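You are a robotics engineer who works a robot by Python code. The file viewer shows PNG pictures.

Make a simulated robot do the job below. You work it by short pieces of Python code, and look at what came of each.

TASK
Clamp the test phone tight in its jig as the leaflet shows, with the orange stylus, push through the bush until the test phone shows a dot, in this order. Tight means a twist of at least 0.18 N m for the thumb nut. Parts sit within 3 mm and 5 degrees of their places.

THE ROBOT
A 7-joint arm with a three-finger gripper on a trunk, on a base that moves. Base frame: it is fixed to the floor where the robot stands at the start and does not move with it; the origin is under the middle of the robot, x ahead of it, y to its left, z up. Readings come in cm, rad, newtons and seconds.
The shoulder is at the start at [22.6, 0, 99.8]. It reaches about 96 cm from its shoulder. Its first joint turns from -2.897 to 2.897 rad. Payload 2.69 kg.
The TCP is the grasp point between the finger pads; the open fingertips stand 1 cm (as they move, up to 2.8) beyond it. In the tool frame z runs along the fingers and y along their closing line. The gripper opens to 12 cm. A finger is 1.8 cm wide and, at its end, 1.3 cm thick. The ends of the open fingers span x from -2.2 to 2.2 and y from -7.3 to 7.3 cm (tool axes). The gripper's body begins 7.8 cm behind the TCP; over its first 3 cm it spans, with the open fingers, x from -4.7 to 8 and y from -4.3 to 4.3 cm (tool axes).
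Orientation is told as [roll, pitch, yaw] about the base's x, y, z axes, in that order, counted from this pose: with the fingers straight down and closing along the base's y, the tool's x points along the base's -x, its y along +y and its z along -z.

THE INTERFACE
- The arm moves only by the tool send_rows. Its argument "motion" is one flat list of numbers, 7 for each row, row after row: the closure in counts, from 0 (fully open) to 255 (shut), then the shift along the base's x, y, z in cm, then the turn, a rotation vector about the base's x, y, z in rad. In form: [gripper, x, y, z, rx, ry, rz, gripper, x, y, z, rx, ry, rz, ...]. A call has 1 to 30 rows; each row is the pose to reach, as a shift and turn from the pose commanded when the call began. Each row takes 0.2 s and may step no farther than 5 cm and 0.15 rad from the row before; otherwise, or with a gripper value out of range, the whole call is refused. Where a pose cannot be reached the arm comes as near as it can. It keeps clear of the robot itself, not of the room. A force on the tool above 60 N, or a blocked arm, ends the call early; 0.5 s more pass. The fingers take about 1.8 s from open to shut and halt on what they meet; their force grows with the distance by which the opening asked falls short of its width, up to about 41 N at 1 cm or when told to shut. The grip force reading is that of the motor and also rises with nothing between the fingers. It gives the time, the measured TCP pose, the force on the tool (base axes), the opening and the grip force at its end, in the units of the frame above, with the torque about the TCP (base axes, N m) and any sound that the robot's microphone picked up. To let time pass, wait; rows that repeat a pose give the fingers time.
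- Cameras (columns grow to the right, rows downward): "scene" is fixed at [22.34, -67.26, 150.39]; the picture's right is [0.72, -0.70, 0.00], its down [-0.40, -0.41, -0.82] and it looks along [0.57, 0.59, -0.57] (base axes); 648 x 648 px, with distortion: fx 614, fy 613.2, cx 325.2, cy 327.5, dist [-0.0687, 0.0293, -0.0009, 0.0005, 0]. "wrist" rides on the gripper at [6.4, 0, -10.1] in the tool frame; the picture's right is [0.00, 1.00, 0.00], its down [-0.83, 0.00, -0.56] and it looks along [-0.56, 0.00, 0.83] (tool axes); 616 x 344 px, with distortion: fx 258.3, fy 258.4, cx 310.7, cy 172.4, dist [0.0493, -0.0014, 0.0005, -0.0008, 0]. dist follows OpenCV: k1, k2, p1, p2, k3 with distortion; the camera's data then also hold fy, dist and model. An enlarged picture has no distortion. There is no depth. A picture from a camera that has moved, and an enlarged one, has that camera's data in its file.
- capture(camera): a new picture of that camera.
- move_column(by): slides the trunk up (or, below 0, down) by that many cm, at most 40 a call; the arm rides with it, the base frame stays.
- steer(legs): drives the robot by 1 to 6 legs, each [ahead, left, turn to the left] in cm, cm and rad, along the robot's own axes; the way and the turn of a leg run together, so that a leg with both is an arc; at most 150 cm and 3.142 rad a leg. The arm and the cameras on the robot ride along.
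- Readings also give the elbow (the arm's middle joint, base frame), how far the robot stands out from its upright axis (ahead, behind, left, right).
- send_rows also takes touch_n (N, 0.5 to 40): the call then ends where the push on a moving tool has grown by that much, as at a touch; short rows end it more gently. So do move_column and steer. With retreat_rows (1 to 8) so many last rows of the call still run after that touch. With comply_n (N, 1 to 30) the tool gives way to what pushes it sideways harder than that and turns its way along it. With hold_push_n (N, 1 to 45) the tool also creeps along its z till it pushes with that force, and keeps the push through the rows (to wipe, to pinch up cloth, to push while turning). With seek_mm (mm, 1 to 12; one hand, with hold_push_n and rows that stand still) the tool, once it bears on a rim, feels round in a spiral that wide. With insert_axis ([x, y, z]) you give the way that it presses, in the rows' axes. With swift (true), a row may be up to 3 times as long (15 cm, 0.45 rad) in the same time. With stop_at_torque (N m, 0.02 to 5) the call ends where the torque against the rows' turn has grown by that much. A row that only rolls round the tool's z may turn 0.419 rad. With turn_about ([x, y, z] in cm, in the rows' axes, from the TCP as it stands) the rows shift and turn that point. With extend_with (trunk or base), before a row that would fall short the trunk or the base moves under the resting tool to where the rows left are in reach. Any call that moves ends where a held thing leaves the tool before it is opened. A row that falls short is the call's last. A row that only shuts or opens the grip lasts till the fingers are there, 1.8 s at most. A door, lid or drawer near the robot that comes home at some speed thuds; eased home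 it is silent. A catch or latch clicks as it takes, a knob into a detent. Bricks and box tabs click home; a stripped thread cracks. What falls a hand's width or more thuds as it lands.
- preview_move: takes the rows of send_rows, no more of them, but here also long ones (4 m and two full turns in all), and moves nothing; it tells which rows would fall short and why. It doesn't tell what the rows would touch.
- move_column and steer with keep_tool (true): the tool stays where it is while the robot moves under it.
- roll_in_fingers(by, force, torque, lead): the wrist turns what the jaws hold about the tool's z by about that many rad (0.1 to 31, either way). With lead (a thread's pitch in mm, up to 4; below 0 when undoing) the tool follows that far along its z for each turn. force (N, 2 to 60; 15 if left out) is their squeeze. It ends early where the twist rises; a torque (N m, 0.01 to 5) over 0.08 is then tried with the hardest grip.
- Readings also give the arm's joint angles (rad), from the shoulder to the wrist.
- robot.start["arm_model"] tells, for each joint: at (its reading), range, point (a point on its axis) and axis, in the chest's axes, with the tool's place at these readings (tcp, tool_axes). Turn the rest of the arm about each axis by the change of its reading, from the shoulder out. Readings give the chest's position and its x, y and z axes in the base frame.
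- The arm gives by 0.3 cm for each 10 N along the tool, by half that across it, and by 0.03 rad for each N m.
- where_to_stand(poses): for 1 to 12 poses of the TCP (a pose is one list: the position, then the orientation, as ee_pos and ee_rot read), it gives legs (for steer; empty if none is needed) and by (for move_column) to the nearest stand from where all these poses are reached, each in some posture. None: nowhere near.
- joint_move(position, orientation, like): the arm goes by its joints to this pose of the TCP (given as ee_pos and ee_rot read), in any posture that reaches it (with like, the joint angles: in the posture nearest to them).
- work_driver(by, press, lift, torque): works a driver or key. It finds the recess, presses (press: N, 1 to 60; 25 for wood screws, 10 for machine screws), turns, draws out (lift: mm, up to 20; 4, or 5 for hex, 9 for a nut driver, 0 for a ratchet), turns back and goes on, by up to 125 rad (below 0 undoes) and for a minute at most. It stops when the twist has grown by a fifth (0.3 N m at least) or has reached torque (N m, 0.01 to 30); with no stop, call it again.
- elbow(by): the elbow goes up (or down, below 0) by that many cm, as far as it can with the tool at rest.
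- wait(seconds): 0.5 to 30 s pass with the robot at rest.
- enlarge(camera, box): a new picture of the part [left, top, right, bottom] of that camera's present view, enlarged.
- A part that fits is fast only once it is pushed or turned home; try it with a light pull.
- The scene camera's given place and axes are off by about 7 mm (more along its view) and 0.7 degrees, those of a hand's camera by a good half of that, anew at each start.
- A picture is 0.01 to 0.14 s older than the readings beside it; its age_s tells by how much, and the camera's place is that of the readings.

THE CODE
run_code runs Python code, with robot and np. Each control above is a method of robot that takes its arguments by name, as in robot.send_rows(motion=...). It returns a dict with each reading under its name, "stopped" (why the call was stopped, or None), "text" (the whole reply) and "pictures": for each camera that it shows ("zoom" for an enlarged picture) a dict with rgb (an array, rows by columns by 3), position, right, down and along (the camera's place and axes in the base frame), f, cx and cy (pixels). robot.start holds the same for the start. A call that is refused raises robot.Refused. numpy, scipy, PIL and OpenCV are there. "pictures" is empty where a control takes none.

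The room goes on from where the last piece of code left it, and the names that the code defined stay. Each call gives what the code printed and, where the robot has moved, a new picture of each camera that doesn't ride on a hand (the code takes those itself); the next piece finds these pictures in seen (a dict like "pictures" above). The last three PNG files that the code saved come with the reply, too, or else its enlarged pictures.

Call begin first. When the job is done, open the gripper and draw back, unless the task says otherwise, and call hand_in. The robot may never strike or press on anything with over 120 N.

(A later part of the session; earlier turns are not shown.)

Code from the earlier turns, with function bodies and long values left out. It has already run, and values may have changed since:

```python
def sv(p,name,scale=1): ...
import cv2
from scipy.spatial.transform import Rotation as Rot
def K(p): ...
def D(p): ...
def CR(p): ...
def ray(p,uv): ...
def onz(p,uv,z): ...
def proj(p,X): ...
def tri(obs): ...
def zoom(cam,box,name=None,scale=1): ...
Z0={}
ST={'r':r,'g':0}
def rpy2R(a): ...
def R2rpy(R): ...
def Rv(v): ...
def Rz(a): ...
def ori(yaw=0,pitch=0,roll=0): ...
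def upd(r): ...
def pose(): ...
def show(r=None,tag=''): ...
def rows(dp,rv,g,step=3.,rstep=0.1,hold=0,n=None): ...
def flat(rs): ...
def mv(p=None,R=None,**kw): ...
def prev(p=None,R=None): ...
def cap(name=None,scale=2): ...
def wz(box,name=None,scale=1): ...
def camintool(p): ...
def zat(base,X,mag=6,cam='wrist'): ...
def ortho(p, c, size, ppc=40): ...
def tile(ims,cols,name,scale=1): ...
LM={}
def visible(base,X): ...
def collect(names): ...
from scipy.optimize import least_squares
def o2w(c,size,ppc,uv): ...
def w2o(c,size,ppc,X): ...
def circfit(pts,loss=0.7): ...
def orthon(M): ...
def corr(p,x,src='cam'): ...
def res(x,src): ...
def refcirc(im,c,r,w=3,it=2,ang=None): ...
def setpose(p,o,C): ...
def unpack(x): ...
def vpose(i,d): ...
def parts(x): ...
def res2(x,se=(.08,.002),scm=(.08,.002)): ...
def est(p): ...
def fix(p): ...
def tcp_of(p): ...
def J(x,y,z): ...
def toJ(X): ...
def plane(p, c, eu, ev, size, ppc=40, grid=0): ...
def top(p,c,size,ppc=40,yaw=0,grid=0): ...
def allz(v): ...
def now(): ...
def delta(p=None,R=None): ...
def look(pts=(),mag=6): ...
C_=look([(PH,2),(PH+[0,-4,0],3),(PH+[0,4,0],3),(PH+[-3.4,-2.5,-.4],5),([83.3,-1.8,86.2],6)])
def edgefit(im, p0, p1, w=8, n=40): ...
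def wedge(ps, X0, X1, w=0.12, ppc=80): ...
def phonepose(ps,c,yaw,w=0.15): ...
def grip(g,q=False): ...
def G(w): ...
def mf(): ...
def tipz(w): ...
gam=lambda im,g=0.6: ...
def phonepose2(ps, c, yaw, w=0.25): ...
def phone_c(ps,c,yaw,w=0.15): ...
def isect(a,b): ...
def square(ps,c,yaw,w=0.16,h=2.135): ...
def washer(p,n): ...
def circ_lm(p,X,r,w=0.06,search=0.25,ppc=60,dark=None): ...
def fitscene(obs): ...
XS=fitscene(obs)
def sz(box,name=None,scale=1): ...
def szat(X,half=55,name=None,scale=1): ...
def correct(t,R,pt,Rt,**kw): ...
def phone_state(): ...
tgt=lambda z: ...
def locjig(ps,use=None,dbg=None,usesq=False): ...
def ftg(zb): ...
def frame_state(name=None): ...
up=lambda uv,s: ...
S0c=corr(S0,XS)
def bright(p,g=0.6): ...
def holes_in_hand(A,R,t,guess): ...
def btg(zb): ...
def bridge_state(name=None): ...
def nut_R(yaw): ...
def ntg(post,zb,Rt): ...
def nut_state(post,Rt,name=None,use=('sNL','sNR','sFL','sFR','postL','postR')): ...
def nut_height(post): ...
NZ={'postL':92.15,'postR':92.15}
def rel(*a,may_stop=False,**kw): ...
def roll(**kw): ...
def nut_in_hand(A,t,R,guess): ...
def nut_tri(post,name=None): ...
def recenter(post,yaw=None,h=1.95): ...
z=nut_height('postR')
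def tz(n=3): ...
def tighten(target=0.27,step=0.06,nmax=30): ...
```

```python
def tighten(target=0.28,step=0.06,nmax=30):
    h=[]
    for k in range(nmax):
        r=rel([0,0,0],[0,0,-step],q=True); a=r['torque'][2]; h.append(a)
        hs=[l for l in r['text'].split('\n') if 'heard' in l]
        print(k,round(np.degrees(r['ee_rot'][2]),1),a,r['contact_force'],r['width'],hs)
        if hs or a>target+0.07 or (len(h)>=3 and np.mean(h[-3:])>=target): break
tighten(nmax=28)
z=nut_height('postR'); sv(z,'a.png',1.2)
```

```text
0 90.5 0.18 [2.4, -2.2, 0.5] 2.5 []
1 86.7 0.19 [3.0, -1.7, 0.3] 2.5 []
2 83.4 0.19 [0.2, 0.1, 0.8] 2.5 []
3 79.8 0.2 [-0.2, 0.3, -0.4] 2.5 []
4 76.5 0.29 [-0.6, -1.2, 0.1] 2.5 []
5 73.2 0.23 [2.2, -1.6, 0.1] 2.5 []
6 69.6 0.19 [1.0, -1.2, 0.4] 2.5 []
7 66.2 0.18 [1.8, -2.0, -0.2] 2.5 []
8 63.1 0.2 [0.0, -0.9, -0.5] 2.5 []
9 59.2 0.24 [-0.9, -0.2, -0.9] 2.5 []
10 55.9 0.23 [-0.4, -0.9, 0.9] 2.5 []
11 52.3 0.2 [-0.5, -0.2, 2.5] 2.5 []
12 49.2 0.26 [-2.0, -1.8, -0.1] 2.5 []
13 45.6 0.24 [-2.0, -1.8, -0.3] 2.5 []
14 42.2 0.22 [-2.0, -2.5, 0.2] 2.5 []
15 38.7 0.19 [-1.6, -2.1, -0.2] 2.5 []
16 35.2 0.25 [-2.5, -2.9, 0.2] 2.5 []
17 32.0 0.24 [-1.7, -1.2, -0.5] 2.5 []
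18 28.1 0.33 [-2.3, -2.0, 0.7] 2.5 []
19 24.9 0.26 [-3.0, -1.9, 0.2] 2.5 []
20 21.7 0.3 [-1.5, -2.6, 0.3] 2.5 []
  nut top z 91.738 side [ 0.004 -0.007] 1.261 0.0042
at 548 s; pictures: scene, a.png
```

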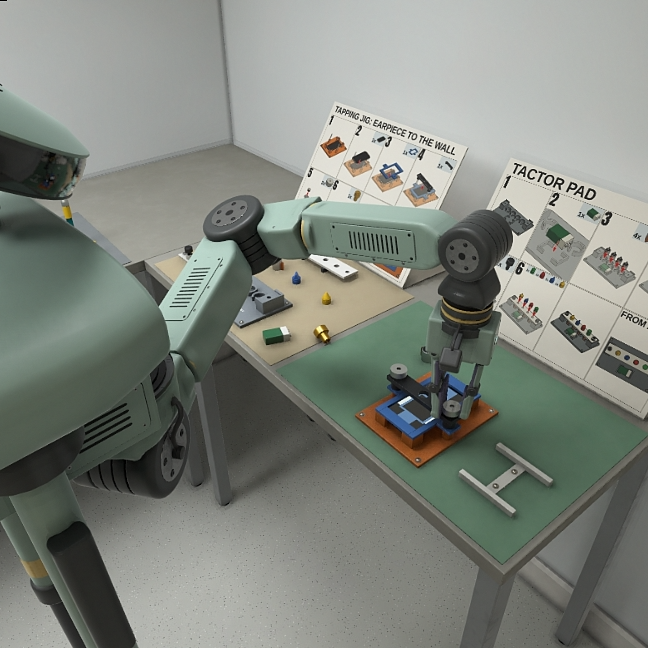

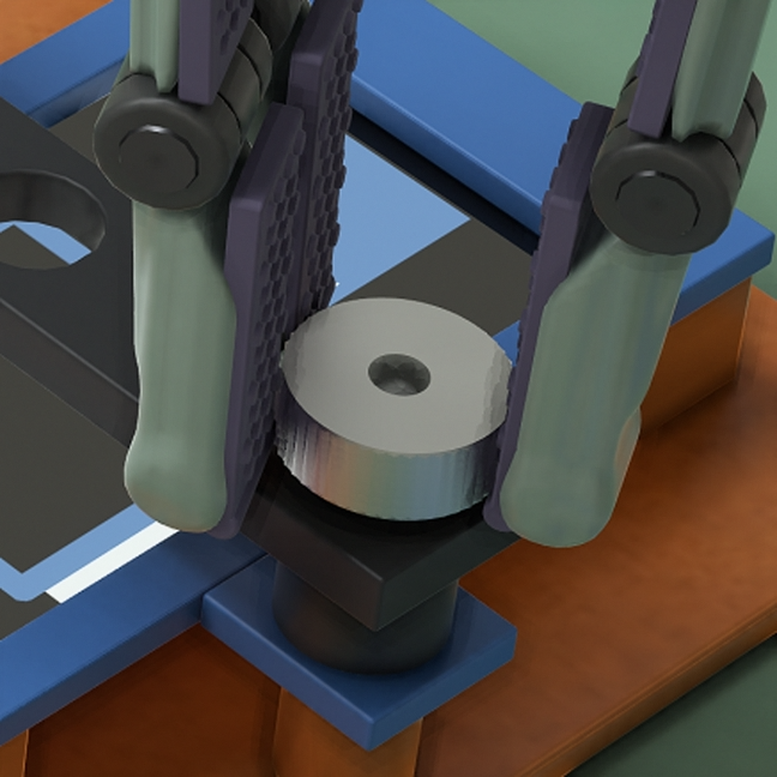

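```python
grip(G(3.8),True)
recenter('postR',yaw=120,h=1.85)
grip(G(2.9),True); grip(G(1.5),True); print(mf(),tz())
X0=np.array([*LM['postR'][:2],NZ['postR']]); a0=look([(X0,6)])
y0=ST['r']['ee_rot'][2]
r=rel([0,0,0],[0,0,-1.2],rstep=0.06,stop_at_torque=0.30,may_stop=True); print('turned',y0-r['ee_rot'][2])
a1=look([(X0,6)]); tile([a0[1],a1[1]],2,'a.png')
grip(G(3.8)); z=nut_height('postR')
```

```text
est tcp [ 78.784 -33.211  93.595] [ 0.142 -0.049 21.091] est-cmd [ 0.097  0.104 -0.01 ] [ 0.238 -0.159  0.436]
  centre err [-0.116 -0.109 -0.006] [ 0.142 -0.049 21.091] 1.273
  est tcp [ 78.606 -33.382  93.596] [ -0.111   0.115 120.18 ] est-cmd [-0.     0.01  -0.004] [0.074 0.107 0.617]
  centre err [ 0.079  0.038 -0.007] [ -0.111   0.115 120.18 ] 1.262
  est tcp [ 78.637 -33.38   93.575] [ -0.136   0.121 120.121] est-cmd [-0.025 -0.015 -0.02 ] [ 0.051 -0.026  0.684]
  centre err [0.049 0.038 0.013] [ -0.136   0.121 120.121] 1.261
[2.65 1.43 0.32] -0.003333333333333334
  est tcp [ 78.626 -33.163  93.608] [ -0.106   0.067 119.74 ] est-cmd [-0.036  0.201  0.013] [0.084 0.027 0.304]
 t 559.4 p [78.64, -33.19, 93.53] rot [ -0.29  -0.06 116.48] F [0.6, 1.4, 0.6] T [0.0, -0.02, -0.15] w 2.48 gf 36.8 STOP:stopped in row 3: the torque grew by the amount asked; the commanded pose is now the measured one
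   > joints allow a turn about the tool's z of: [3.316, -2.793]
   > stopped in row 3: the torque grew by the amount asked; the commanded pose is now the measured one
   meas-cmd [-0.003  0.064 -0.051]
turned 0.05699999999999994
  est tcp [ 78.643 -33.254  93.581] [ -0.311  -0.021 116.51 ] est-cmd [0. 0. 0.] [0. 0. 0.]
 t 560.4 p [78.65, -33.19, 93.53] rot [ -0.34   0.   117.06] F [0.3, 0.0, 0.1] T [0.01, -0.02, -0.03] w 3.88 gf 0.1 
   > mean force: [0.05, 0.21, -0.25]
   > joints allow a turn about the tool's z of: [3.316, -2.793]
  nut top z 91.726 side [-0.028  0.047] 1.252 0.0163
at 560 s; pictures: scene, a.png
```

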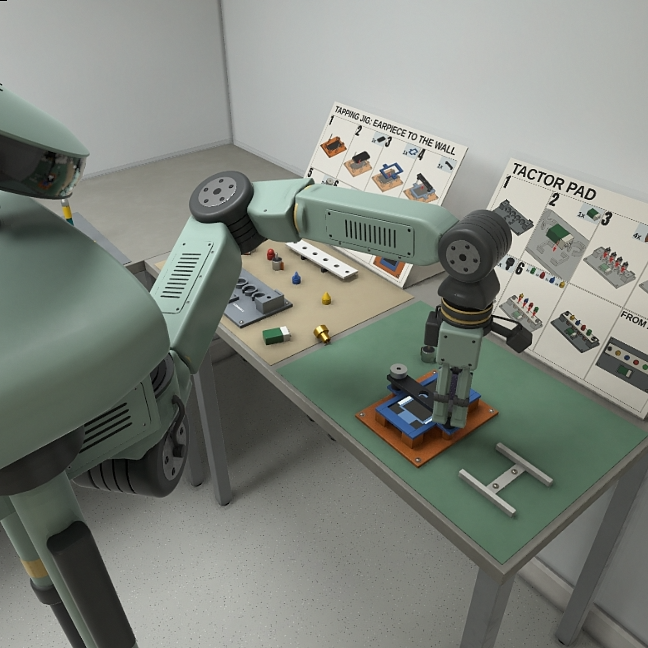

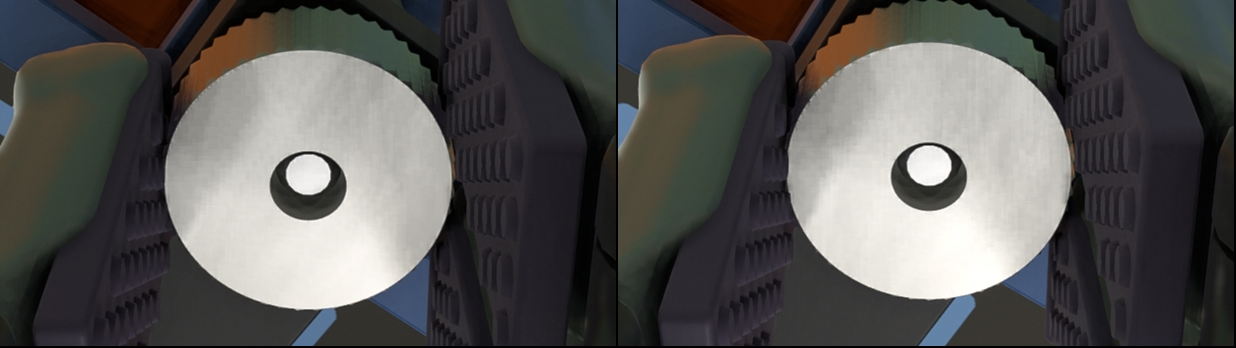

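```python
def slowcheck(tq=0.27,span=0.45):
    grip(G(2.9),True); grip(G(1.5),True); print(mf(),tz(2))
    y0=ST['r']['ee_rot'][2]
    r=rel([0,0,0],[0,0,-span],rstep=0.0151,stop_at_torque=tq,may_stop=True); print('turned',y0-r['ee_rot'][2])
    grip(G(3.8),True); return r
slowcheck()
rel([0,0,4],step=1,touch_n=5,q=True)
p=np.array([*LM['postL'][:2],97.5]); mv(p,ori(120,0),q=True); mv([p[0],p[1],94.8],hold=1,q=True)
recenter('postL',h=3.05); rel([0,0,-1.2],step=0.3,touch_n=3,q=True); recenter('postL',h=1.85)
slowcheck()
z=nut_height('postL'); sv(z,'a.png',1.2)
```

```text
[-0.32 -0.06  0.39] -0.030000000000000002
 t 567.2 p [78.65, -33.21, 93.53] rot [ -0.29  -0.06 113.56] F [1.3, 0.5, -0.4] T [-0.04, -0.04, -0.12] w 2.46 gf 37.2 STOP:stopped in row 6: the torque grew by the amount asked; the commanded pose is now the measured one
   > joints allow a turn about the tool's z of: [3.316, -2.793]
   > stopped in row 6: the torque grew by the amount asked; the commanded pose is now the measured one
   meas-cmd [-0.035  0.008 -0.037]
turned 0.05899999999999994
  est tcp [ 79.635 -22.628  94.752] [ -0.166   0.017 120.341] est-cmd [-0.169 -0.06  -0.048] [ 0.069 -0.152  0.341]
  centre err [0.162 0.057 0.029] [ -0.166   0.017 120.341] 1.262
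  est tcp [ 79.898 -22.702  94.887] [ -0.182   0.075 120.341] est-cmd [-0.019 -0.174  0.067] [ 0.075 -0.301  0.341]
  centre err [-0.101  0.115 -0.106] [ -0.182   0.075 120.341] 1.275
  est tcp [ 79.837 -22.486  94.789] [  0.378   0.207 120.357] est-cmd [-0.01  -0.039  0.042] [-0.301 -0.02   0.357]
  centre err [-0.02  -0.063 -0.008] [  0.378   0.207 120.357] 1.266
  est tcp [ 79.777 -22.436  93.508] [  0.366   0.166 120.389] est-cmd [-0.069  0.012 -0.038] [-0.26  -0.01   0.389]
  centre err [ 0.035 -0.099  0.073] [  0.366   0.166 120.389] 1.26
  est tcp [ 79.822 -22.546  93.64 ] [ -0.131   0.091 120.409] est-cmd [-0.048 -0.029  0.043] [-0.175 -0.241  0.409]
  centre err [-0.031  0.012 -0.059] [ -0.131   0.091 120.409] 1.271
[-0.85 -0.63  0.27] 0.055
 t 580.4 p [79.74, -22.46, 93.56] rot [  0.     0.17 119.52] F [1.2, 0.6, -0.5] T [-0.03, 0.04, -0.06] w 2.51 gf 37.8 STOP:stopped in row 3: the torque grew by the amount asked; the commanded pose is now the measured one
   > joints allow a turn about the tool's z of: [3.142, -2.967]
   > stopped in row 3: the torque grew by the amount asked; the commanded pose is now the measured one
   meas-cmd [-0.003  0.054 -0.025]
turned 0.016000000000000014
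  nut top z 91.737 side [-0.015  0.02 ] 1.252 0.0149
at 581 s; pictures: scene, a.png
```

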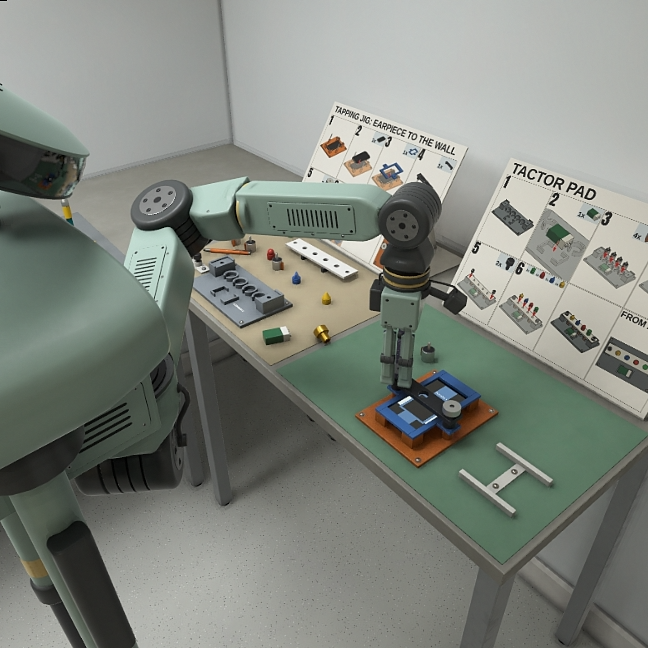

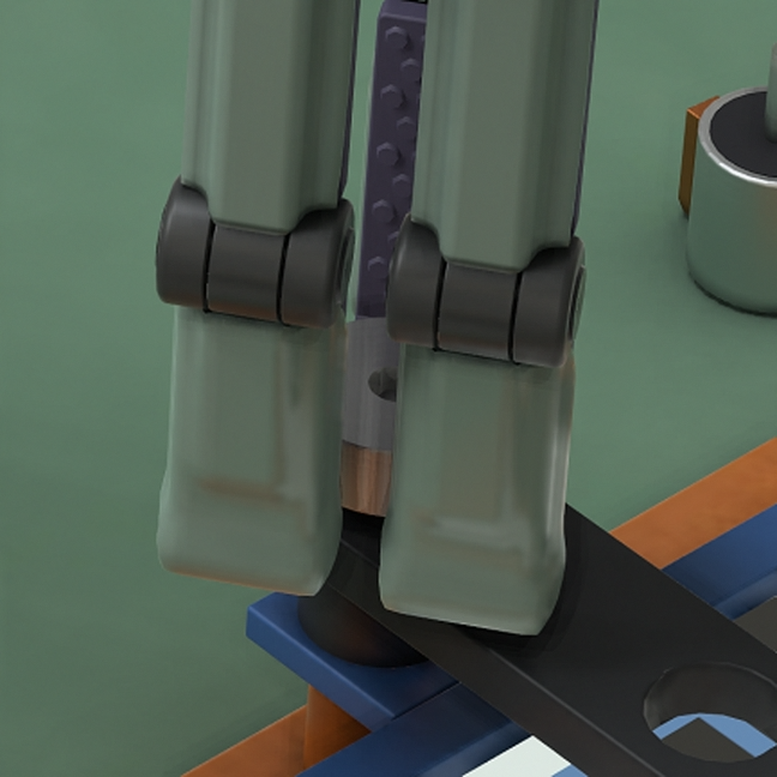

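```python
rel([0,0,4.5],step=1,touch_n=5,q=True)
grip(G(6),True)
BU=np.array([83.2,-1.9,86.3])
mv([83,-6,97],ori(86,0),q=True); mv([83,-3,92],ori(86,20),hold=2,q=True)
U1=look([(BU,5)])
ZU=szat(BU,22,'b.png',1.2)
mv([83,-3,97],ori(40,0),q=True); mv([81,-2,92],ori(-4,0),hold=2,q=True)
U2=look([(BU,5)])
tile([U1[0],U1[1],U2[0],U2[1]],2,'a.png')
sv({'rgb':top(U1,BU,(6,6),130,0,.5)},'c.png')
```

```text
est tcp [83.026 -3.088 91.896] [-0.141 20.149 86.052] est-cmd [ 0.026 -0.088 -0.104] [-0.157 -0.122  0.1  ]
  est tcp [81.066 -2.144 91.91 ] [ 0.009 -0.387 -4.075] est-cmd [ 0.066 -0.144 -0.09 ] [-0.019 -0.386 -0.075]
at 592 s; pictures: scene, b.png, a.png, c.png
```

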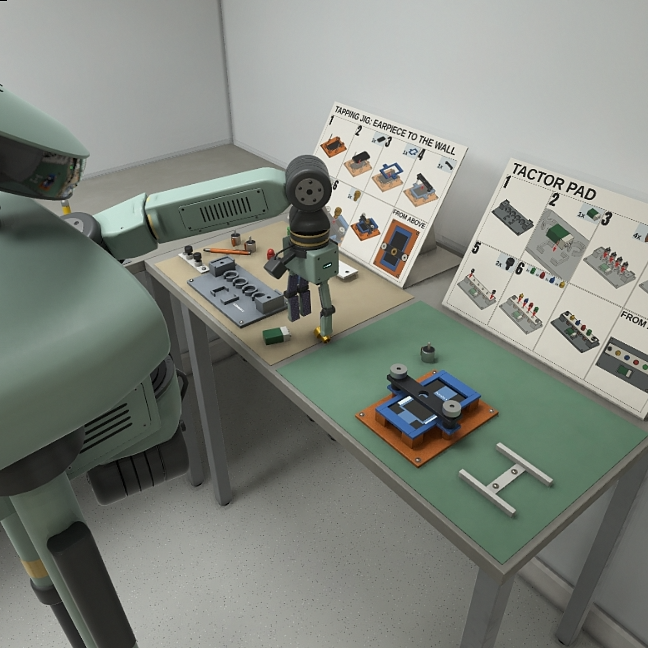

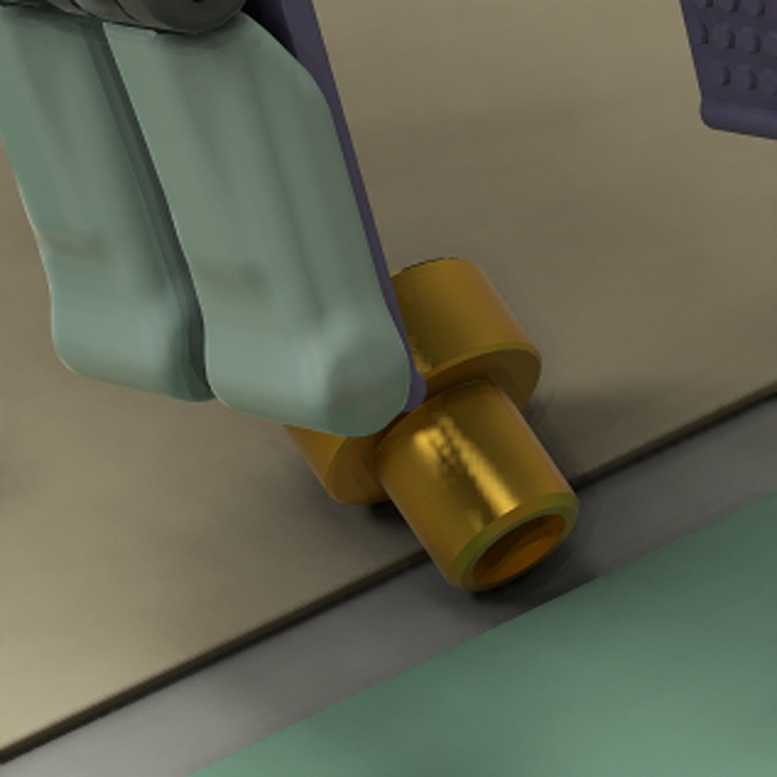

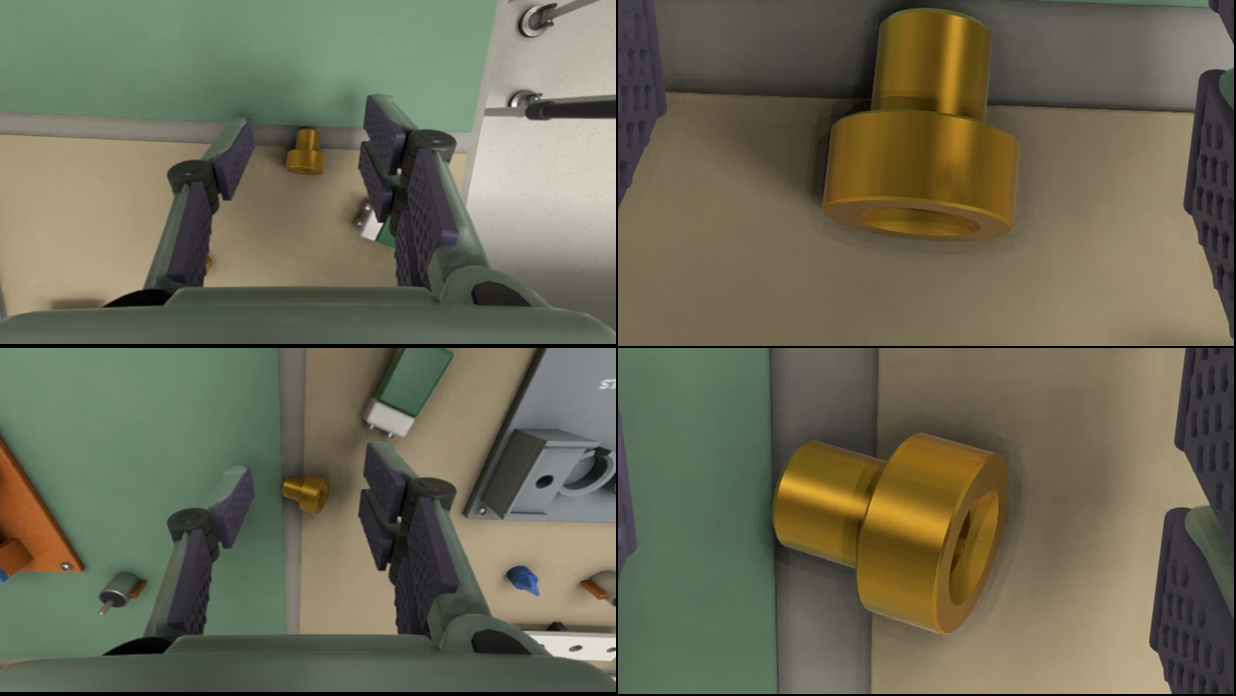

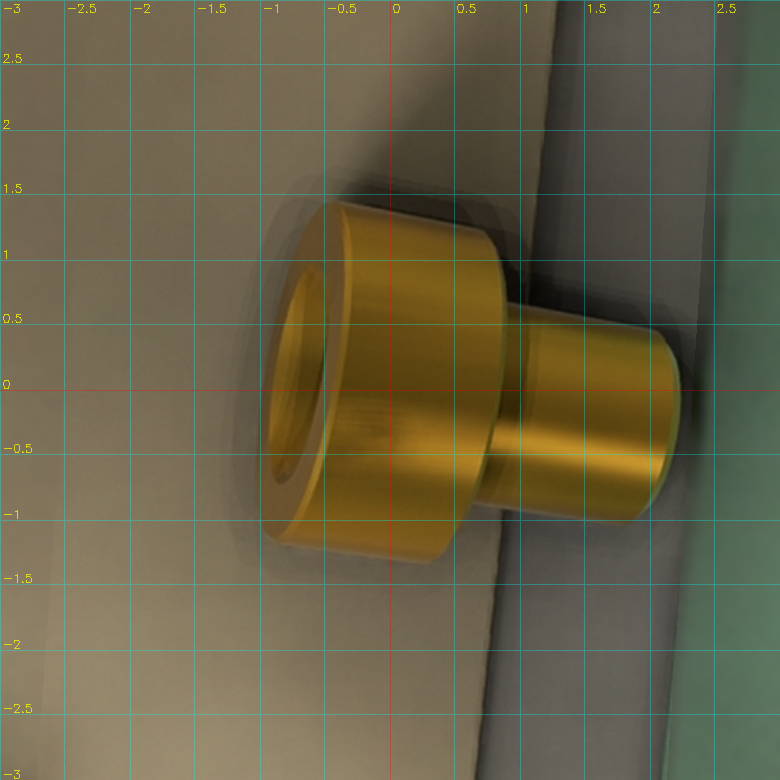

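```python
from scipy.spatial import ConvexHull
def goldmask(p):
    hsv=cv2.cvtColor(np.asarray(p['rgb']).astype(np.uint8),cv2.COLOR_RGB2HSV)
    m=((hsv[...,0]>10)&(hsv[...,0]<34)&(hsv[...,1]>135)&(hsv[...,2]>35)).astype(np.uint8)
    return cv2.morphologyEx(m,cv2.MORPH_CLOSE,np.ones((5,5)))
def contour_near(m,uv):
    cs,_=cv2.findContours(m,cv2.RETR_EXTERNAL,cv2.CHAIN_APPROX_NONE)
    cs=[c for c in cs if cv2.contourArea(c)>300]
    c=max(cs,key=lambda c:cv2.pointPolygonTest(c,(float(uv[0]),float(uv[1])),True)); return c[:,0,:].astype(float)
def ring(P,a,r,n=48):
    u=np.cross(a,[0.3,0.2,1.]);u/=np.linalg.norm(u);v=np.cross(a,u);t=np.linspace(0,2*np.pi,n,endpoint=False)
    return P+r*(np.outer(np.cos(t),u)+np.outer(np.sin(t),v))
def sdist(hull_pts,q):
    H=ConvexHull(hull_pts); return (q@H.equations[:,:2].T+H.equations[:,2]).max(1)
def axis(az,el): return np.array([np.cos(el)*np.cos(az),np.cos(el)*np.sin(az),np.sin(el)])
def bush_hulls(p,P,a,dm):
    rh,lh,rs,ls=dm;c=0.05
    h1=np.r_[ring(P,a,rh-c),ring(P+a*c,a,rh),ring(P+a*(lh-c),a,rh),ring(P+a*lh,a,rh-c)]
    h2=np.r_[ring(P+a*lh*.5,a,rs),ring(P+a*(lh+ls-0.08),a,rs),ring(P+a*(lh+ls),a,rs-0.08)]
    return proj(p,h1),proj(p,h2)
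def draw_hulls(p,hs):
    im=np.asarray(p['rgb']).astype(np.uint8).copy()
    for h in hs: cv2.polylines(im,[(h[ConvexHull(h).vertices]*16).astype(np.int32)],True,(0,255,255),1,cv2.LINE_AA,4)
    return im
ZU0=corr(Z0['bush'],XS)
views=[U1[1],U2[1],ZU0,C_[-1]]
cts=[contour_near(goldmask(p),proj(p,BU))[::3] for p in views]
def fb(x):
    out=[]
    for k,(p,c) in enumerate(zip(views,cts)):
        sh=x[9+2*k:11+2*k]
        h1,h2=bush_hulls(p,x[:3],axis(x[3],x[4]),x[5:9]); sc_=np.linalg.norm(BU-p['position'])/p['f']
        out+=list((np.minimum(sdist(h1+sh/sc_,c),sdist(h2+sh/sc_,c))+0.5)*sc_/0.015)
    return np.r_[out,x[9:]/0.02]
s_=least_squares(fb,np.r_[83.3,-1.2,86.6,np.radians(-99),np.radians(-20),1.3,1.25,0.78,1.6,np.zeros(8)],loss='soft_l1'); xb=s_.x
print(xb[:3],np.degrees(xb[3:5]),xb[5:9],xb[9:],np.median(np.abs(s_.fun))*0.015)
tile([draw_hulls(p,bush_hulls(p,xb[:3],axis(xb[3],xb[4]),xb[5:9])) for p in views],2,'a.png')
```

```text
[83.368 -1.332 86.795] [-99.729 -24.814] [1.271 1.199 0.761 1.579] [ 0.037  0.009  0.073  0.008 -0.019  0.019 -0.004 -0.026] 0.0071471039480756875
at 592 s; pictures: a.png
```

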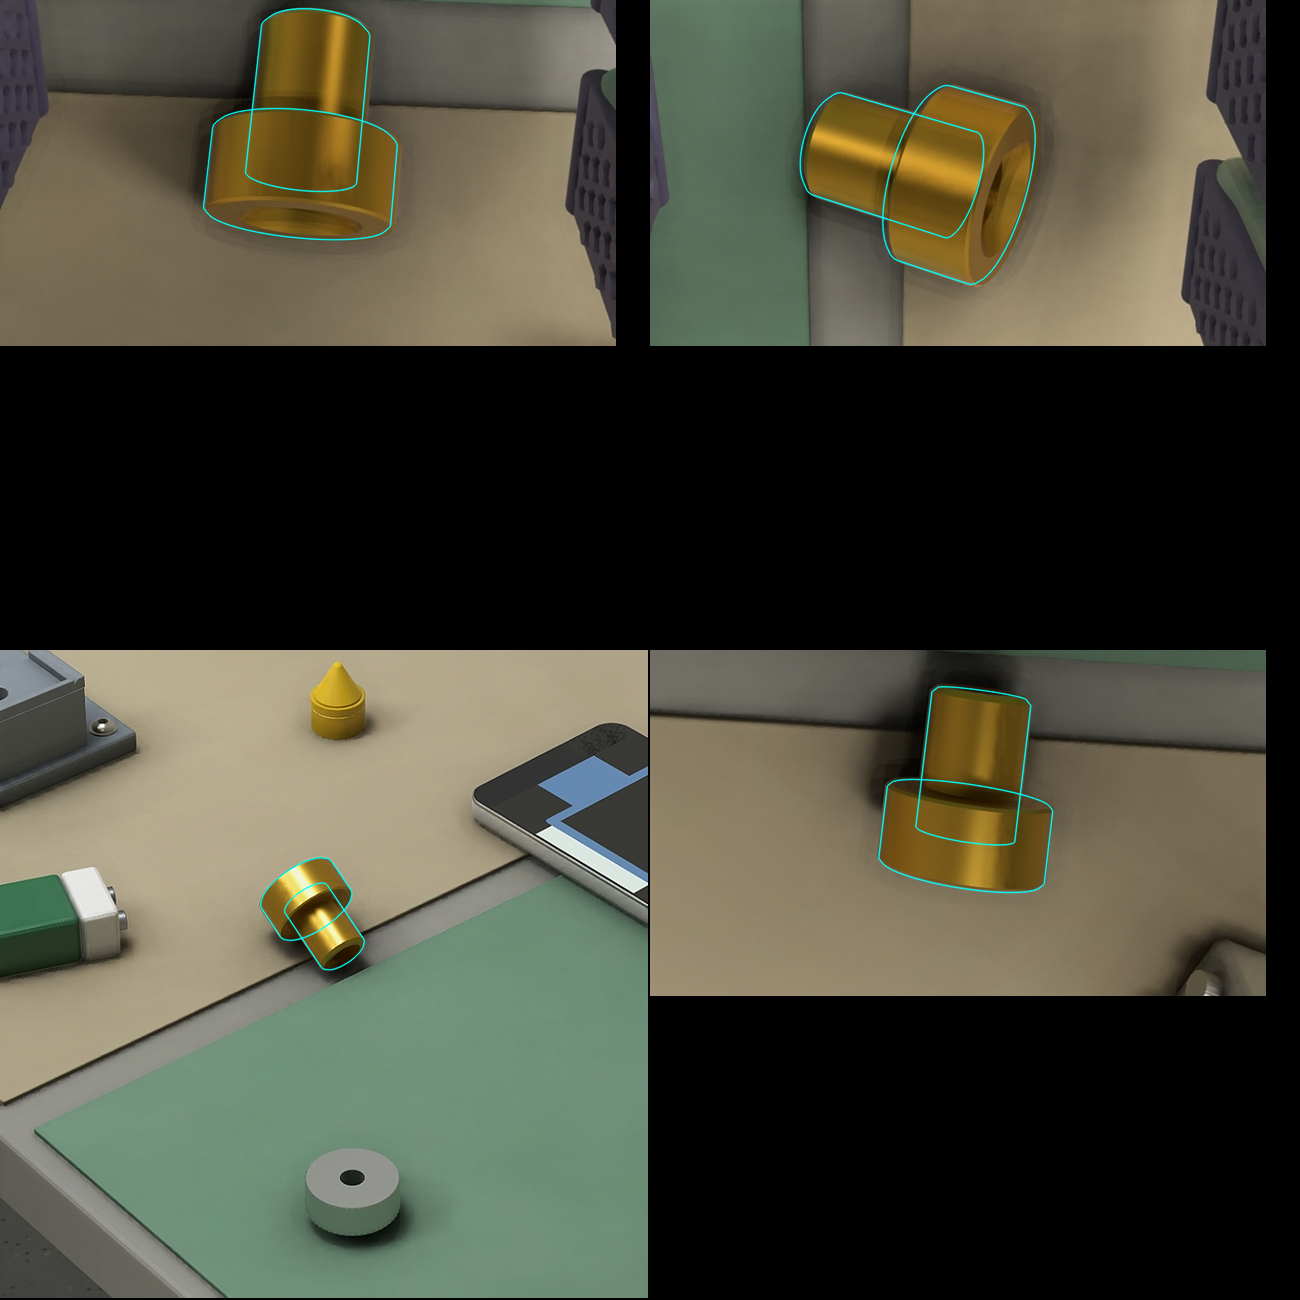

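```python
BP=xb[:3].copy(); BA=axis(xb[3],xb[4]); BD=xb[5:9].copy(); HC=BP+BA*0.6
for n,uv,z_ in [('batt',(367,72),86),('batt',(400,88),86),('batt',(385,50),86.5),('blue',(520,230),85.5),('tactor',(470,165),85.5)]: print(n,onz(U2[0],uv,z_))
print('cone',onz(S0c,(326,301),85.3))
yawb=np.degrees(xb[3])+360
Rp=ori(yawb,-18); print(Rp, 'alpha',np.degrees(np.arccos(Rp[:,2]@BA)), 'y.a',Rp[:,1]@BA)
tp=HC-Rp[:,2]*(2.8-0.6); print(tp)
grip(G(4.0),True)
mv([83,-4,96],ori(60,0),q=True); mv([83,-2,96],ori(160,0),q=True); print(ST['r']['joint angles'])
prev(tp-Rp[:,2]*5,Rp)
Rs=ori(180,47.2); print(robot.where_to_stand(poses=[[*(np.array([93,-8,87.32])-Rs[:,2]*2.2),*R2rpy(Rs)],[*tp,*R2rpy(Rp)]])['text'])
```

```text
batt [78.786  1.645 86.   ]
batt [79.894  3.749 86.   ]
batt [77.577  2.476 86.5  ]
blue [93.709 16.117 85.5  ]
tactor [86.34   9.933 85.5  ]
cone [92.39   6.142 85.3  ]
[[ 0.161  0.986 -0.052]
 [ 0.937 -0.169 -0.305]
 [-0.309  0.    -0.951]] alpha 47.18584420126118 y.a -1.8237373994571593e-16
[83.391 -1.199 88.636]
[-1.302, 1.986, 1.354, 1.82, 1.11, 1.662, -0.241]
every row is in reach
legs: []
by: 0.0
at 600 s; pictures: scene
```

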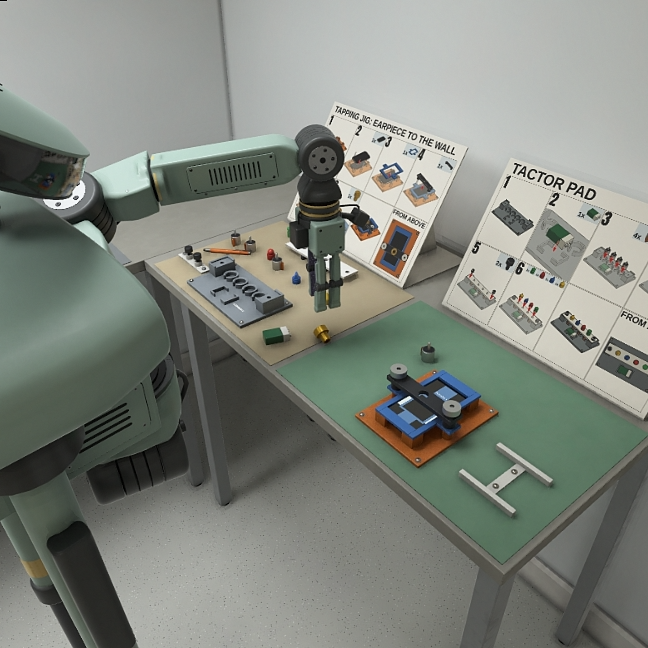

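```python
def fit_bush(views,P0,a0,sig=(0.3,0.3),dbg=None,keep=None):
    cts=[]
    for p in views:
        c=contour_near(goldmask(p),proj(p,P0+a0*0.8))[::3]
        im=np.asarray(p['rgb']); H,W=im.shape[:2]
        c=c[(c[:,0]>2)&(c[:,0]<W-3)&(c[:,1]>2)&(c[:,1]<H-3)]; cts.append(c)
    u=np.cross(a0,[0.31,0.2,0.5]);u/=np.linalg.norm(u);v=np.cross(a0,u)
    def ax(x): a=a0+u*x[3]+v*x[4]; return a/np.linalg.norm(a)
    def f(x):
        out=[]
        for p,c in zip(views,cts):
            h1,h2=bush_hulls(p,P0+x[:3],ax(x),BD); sc_=np.linalg.norm(P0-p['position'])/p['f']
            out+=list((np.minimum(sdist(h1,c),sdist(h2,c))+0.5)*sc_/0.015)
        return np.r_[out,x[:3]/sig[0],x[3:]/sig[1]]
    s_=least_squares(f,np.zeros(5),loss='soft_l1'); s_=least_squares(f,s_.x,loss='cauchy')
    P=P0+s_.x[:3];a=ax(s_.x); print('  bush',P,a,'med',round(np.median(np.abs(s_.fun))*0.015,4))
    if dbg: tile([draw_hulls(p,bush_hulls(p,P,a,BD)) for p in views],len(views),dbg)
    return P,a
tp=tp+[0,0,0.08]
mv(tp-Rp[:,2]*6,ori(215,-9),q=True); mv(tp-Rp[:,2]*5,Rp,q=True); mv(tp-Rp[:,2]*2.2,Rp,step=0.8,hold=2)
A=look([(HC,5)]); t,R=tcp_of(A[0])
P,a=fit_bush([A[1],ZU0],BP,BA,dbg='a.png'); print(R.T@(P+a*0.6-t),R.T@a)
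sv(A[0],'b.png',2)
```

```text
t 605.7 p [83.54, -0.67, 90.83] rot [ -0.11 -17.82 -99.69] F [-1.7, 0.3, -0.2] T [-0.02, -0.02, 0.01] w 3.99 gf 0.1 
   > mean force: [-0.54, 0.16, -0.52]
   > joints allow a turn about the tool's z of: [4.887, -0.698]
   meas-cmd [ 0.034 -0.141  0.022]
  est tcp [83.52  -0.739 90.757] [ -0.153 -17.875 -99.715] est-cmd [ 0.014 -0.211 -0.051] [ 0.148  0.122 -0.033]
  bush [83.423 -1.304 86.735] [-0.181 -0.9   -0.396] med 0.0198
[ 0.238 -0.005  4.399] [-0.752 -0.025  0.659]
at 606 s; pictures: scene, a.png, b.png
```

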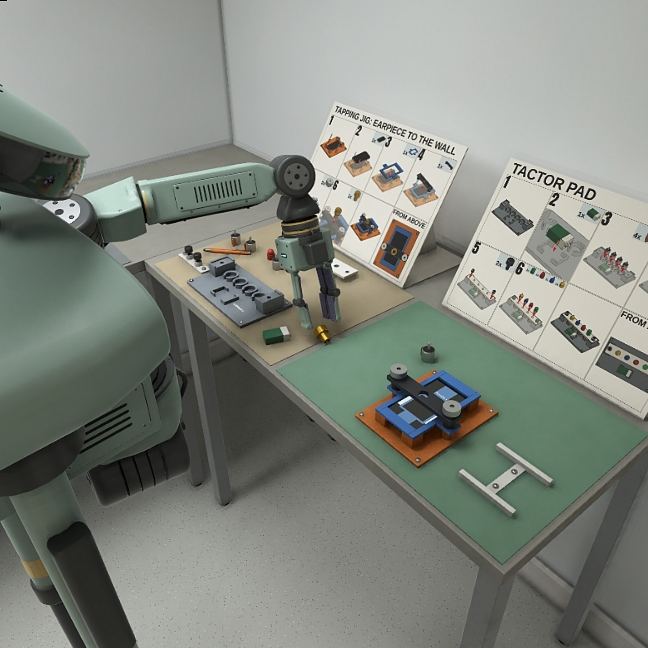

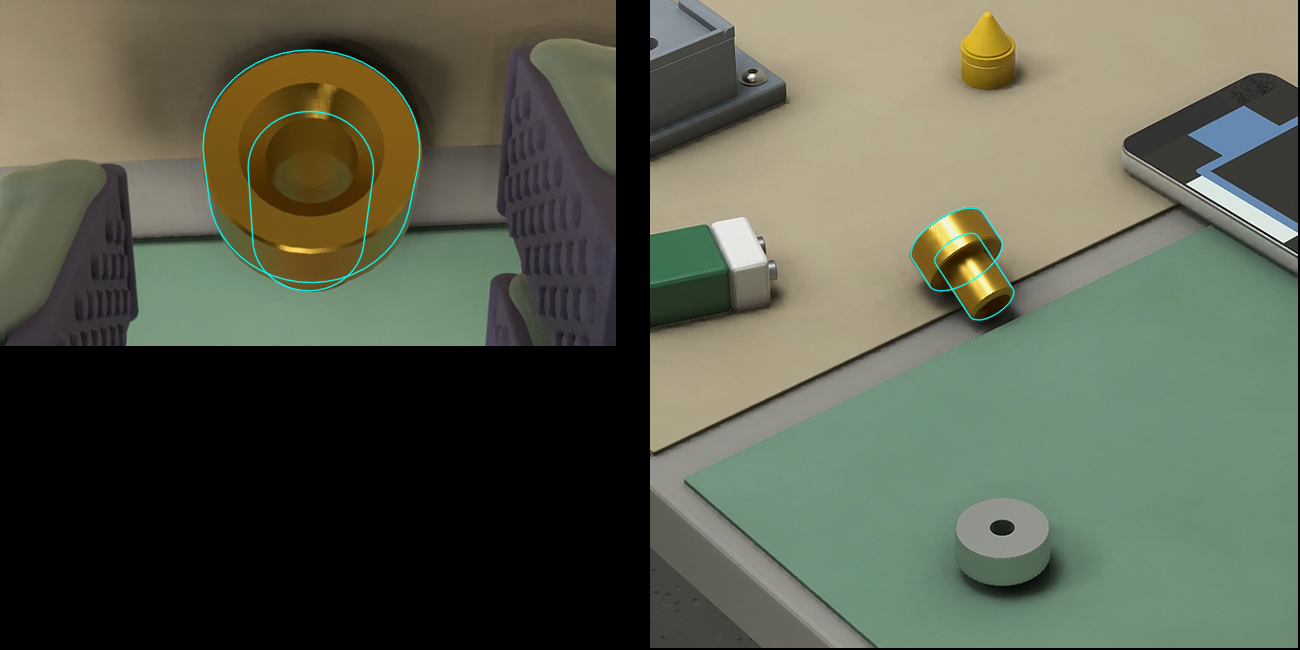

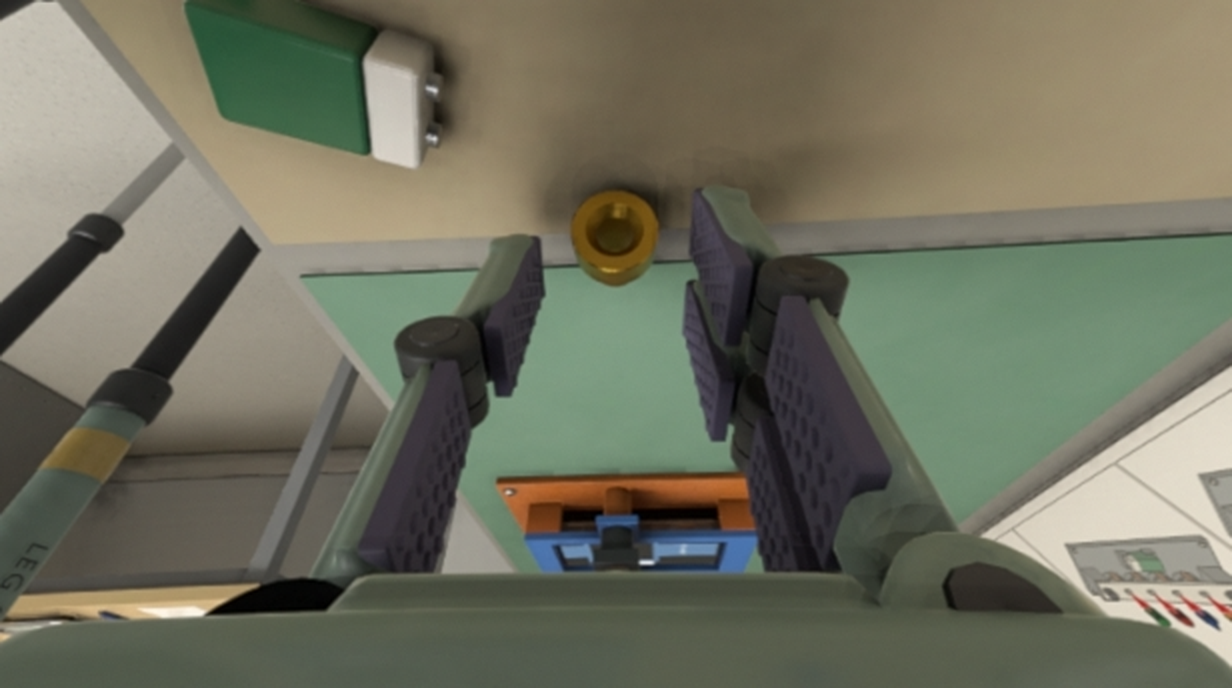

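```python
rel(R[:,0]*0.16+R[:,2]*1.5,step=0.4,touch_n=3,hold=1,q=True)
A=look([(HC,5)]); t,R=tcp_of(A[0]); P,a=fit_bush([A[1],ZU0],BP,BA); h=R.T@(P+a*0.6-t); print(h)
r=rel(R[:,0]*h[0]*0.6+R[:,2]*(h[2]-2.2),step=0.08,touch_n=2,hold=1,may_stop=True); print(mf())
A=look([(HC,5)]); t,R=tcp_of(A[0]); P,a=fit_bush([A[1],ZU0],BP,BA); h=R.T@(P+a*0.6-t); print(h,t)
sv(A[1],'a.png',1.5); szat(HC,25,'b.png',1.2)
```

```text
est tcp [83.46  -0.969 89.433] [ -0.106 -17.855 -99.672] est-cmd [ 0.01  -0.138  0.102] [0.16  0.075 0.025]
  bush [83.37  -1.355 86.802] [-0.176 -0.895 -0.41 ] med 0.0262
[-0.015 -0.033  3.027]
 t 609.5 p [83.56, -1.15, 88.47] rot [ -0.11 -17.82 -99.69] F [0.7, -0.5, 0.5] T [-0.04, -0.04, -0.04] w 3.99 gf 0.0 
   > joints allow a turn about the tool's z of: [4.887, -0.873]
   meas-cmd [ 0.155 -0.06  -0.076]
[0.09 0.06 0.4 ]
  est tcp [83.538 -1.199 88.581] [ -0.156 -17.9   -99.693] est-cmd [ 0.133 -0.11   0.035] [ 0.124  0.13  -0.011]
  bush [83.5   -1.313 86.85 ] [-0.184 -0.857 -0.481] med 0.0288
[ 0.008 -0.035  2.12 ] [83.538 -1.199 88.581]
at 611 s; pictures: scene, a.png, b.png
```

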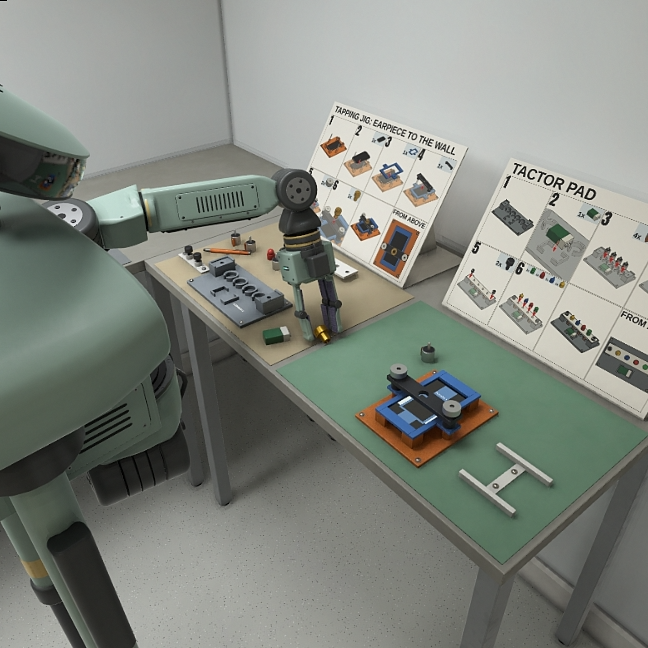

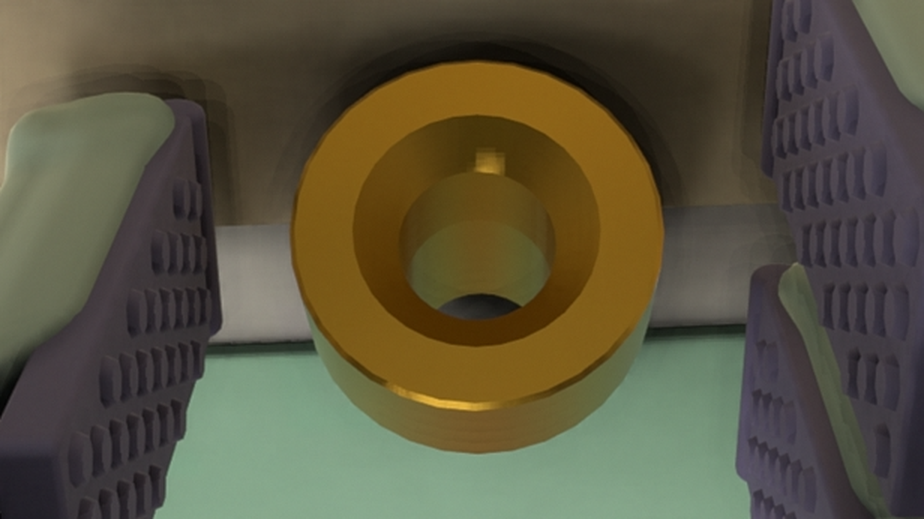

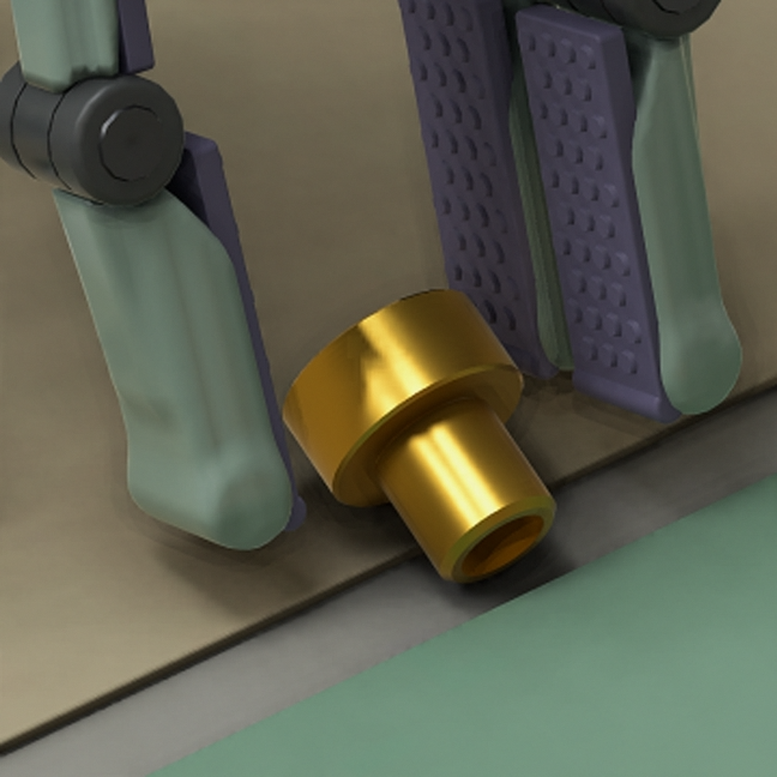

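```python
rel([-0.02,0,0.06],q=True)
grip(G(3.1),True); grip(G(2.05)); print(mf())
rel([0,0,3],step=0.5,hold=2)
A=look(); t,R=tcp_of(A[0]); g=t+R@np.array([0,0,2.2]); zw=setpose(zat(A[0],g,4),A[0]['position'],CR(A[0]).T); zs=szat(g,25)
P,a=fit_bush([zw,zs],g-BA*0.6,BA,dbg='a.png'); BH=(R.T@(P-t),R.T@a); print(BH,R.T@(P+a*0.6-t))
```

```text
t 613.2 p [83.48, -1.18, 88.55] rot [ -0.11 -17.88 -99.58] F [-0.6, -0.1, 0.3] T [0.06, -0.02, 0.01] w 2.51 gf 15.2 
   > mean force: [-0.09, -0.11, 0.14]
   > joints allow a turn about the tool's z of: [4.887, -0.873]
[-0.12 -0.2   0.01]
 t 615.9 p [83.66, -1.12, 91.61] rot [ -0.11 -17.88 -99.58] F [0.2, 0.1, -1.0] T [0.01, 0.03, 0.0] w 2.51 gf 15.2 
   > mean force: [-0.02, -0.01, -0.57]
   > joints allow a turn about the tool's z of: [4.887, -0.698]
   meas-cmd [ 0.275 -0.03   0.004]
  est tcp [83.613 -1.165 91.621] [ -0.128 -17.897 -99.636] est-cmd [ 0.228 -0.075  0.014] [0.122 0.103 0.054]
  bush [83.664 -1.286 89.743] [-0.254 -0.893 -0.372] med 0.0181
(array([0.472, 0.075, 1.821]), array([-0.763, -0.1  ,  0.638])) [0.014 0.015 2.204]
at 616 s; pictures: scene, a.png
```

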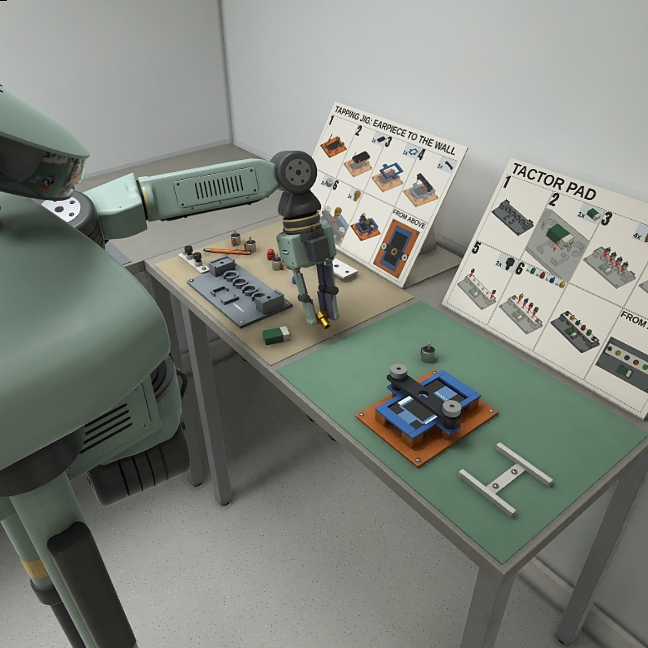

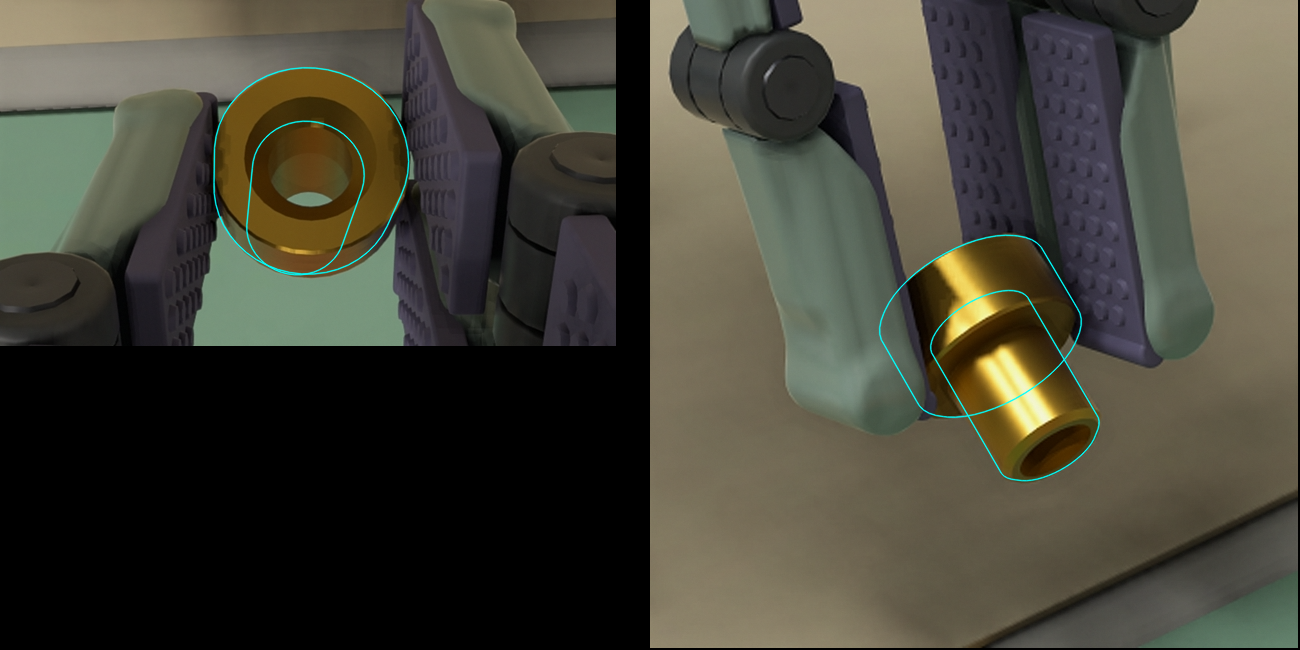

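```python
bh_c=np.array([0.0,0.0,2.2]); bh_a=np.array([-0.735,0,0.678]); bh_a/=np.linalg.norm(bh_a)
al=np.degrees(np.arccos(bh_a[2])); Rs=ori(185,al); print(Rs@bh_a)
SP=np.array([91.,-9.,85.12])
def stg(h): return SP+[0,0,2.18+h]-Rs@bh_c
rel([0,0,4],step=1.2,q=True)
prev(stg(6),Rs)
mv([87,-6,96],ori(222,12),step=1.5,rstep=0.08,q=True)
mv(stg(6),Rs,step=1.5,rstep=0.08,q=True); print(ST['r']['joint angles'],ST['r']['elbow'])
prev(stg(0),Rs)
mv(stg(1.2),Rs,step=0.8,hold=2)
A=look(); t,R=tcp_of(A[0]); g=t+R@bh_c; zw=setpose(zat(A[0],g,4),A[0]['position'],CR(A[0]).T); zs=szat(g-[0,0,.5],25)
P=t+R@(bh_c-0.6*bh_a); a=R@bh_a; print(P,a)
tile([draw_hulls(p,bush_hulls(p,P,a,BD)) for p in (zw,zs)],2,'a.png'); sv(A[0],'b.png',2)
```

```text
[-0. -0. -1.]
every row is in reach
[-1.356, 1.782, 1.297, 2.334, 1.988, 1.269, -1.206] [50.43, 17.9, 108.1]
every row is in reach
 t 624.4 p [89.39, -9.21, 89.93] rot [  -0.11   47.21 -174.81] F [0.0, 0.4, -1.3] T [0.0, 0.0, 0.0] w 2.51 gf 15.7 
   > mean force: [0.21, -0.17, -1.16]
   > joints allow a turn about the tool's z of: [1.047, -2.443]
   meas-cmd [ 0.001 -0.069 -0.062]
  est tcp [89.433 -9.214 89.968] [  -0.081   47.233 -174.792] est-cmd [ 0.044 -0.073 -0.023] [0.048 0.082 0.268]
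[91.042 -9.065 89.074] [-0.001  0.001 -1.   ]
at 624 s; pictures: scene, a.png, b.png
```

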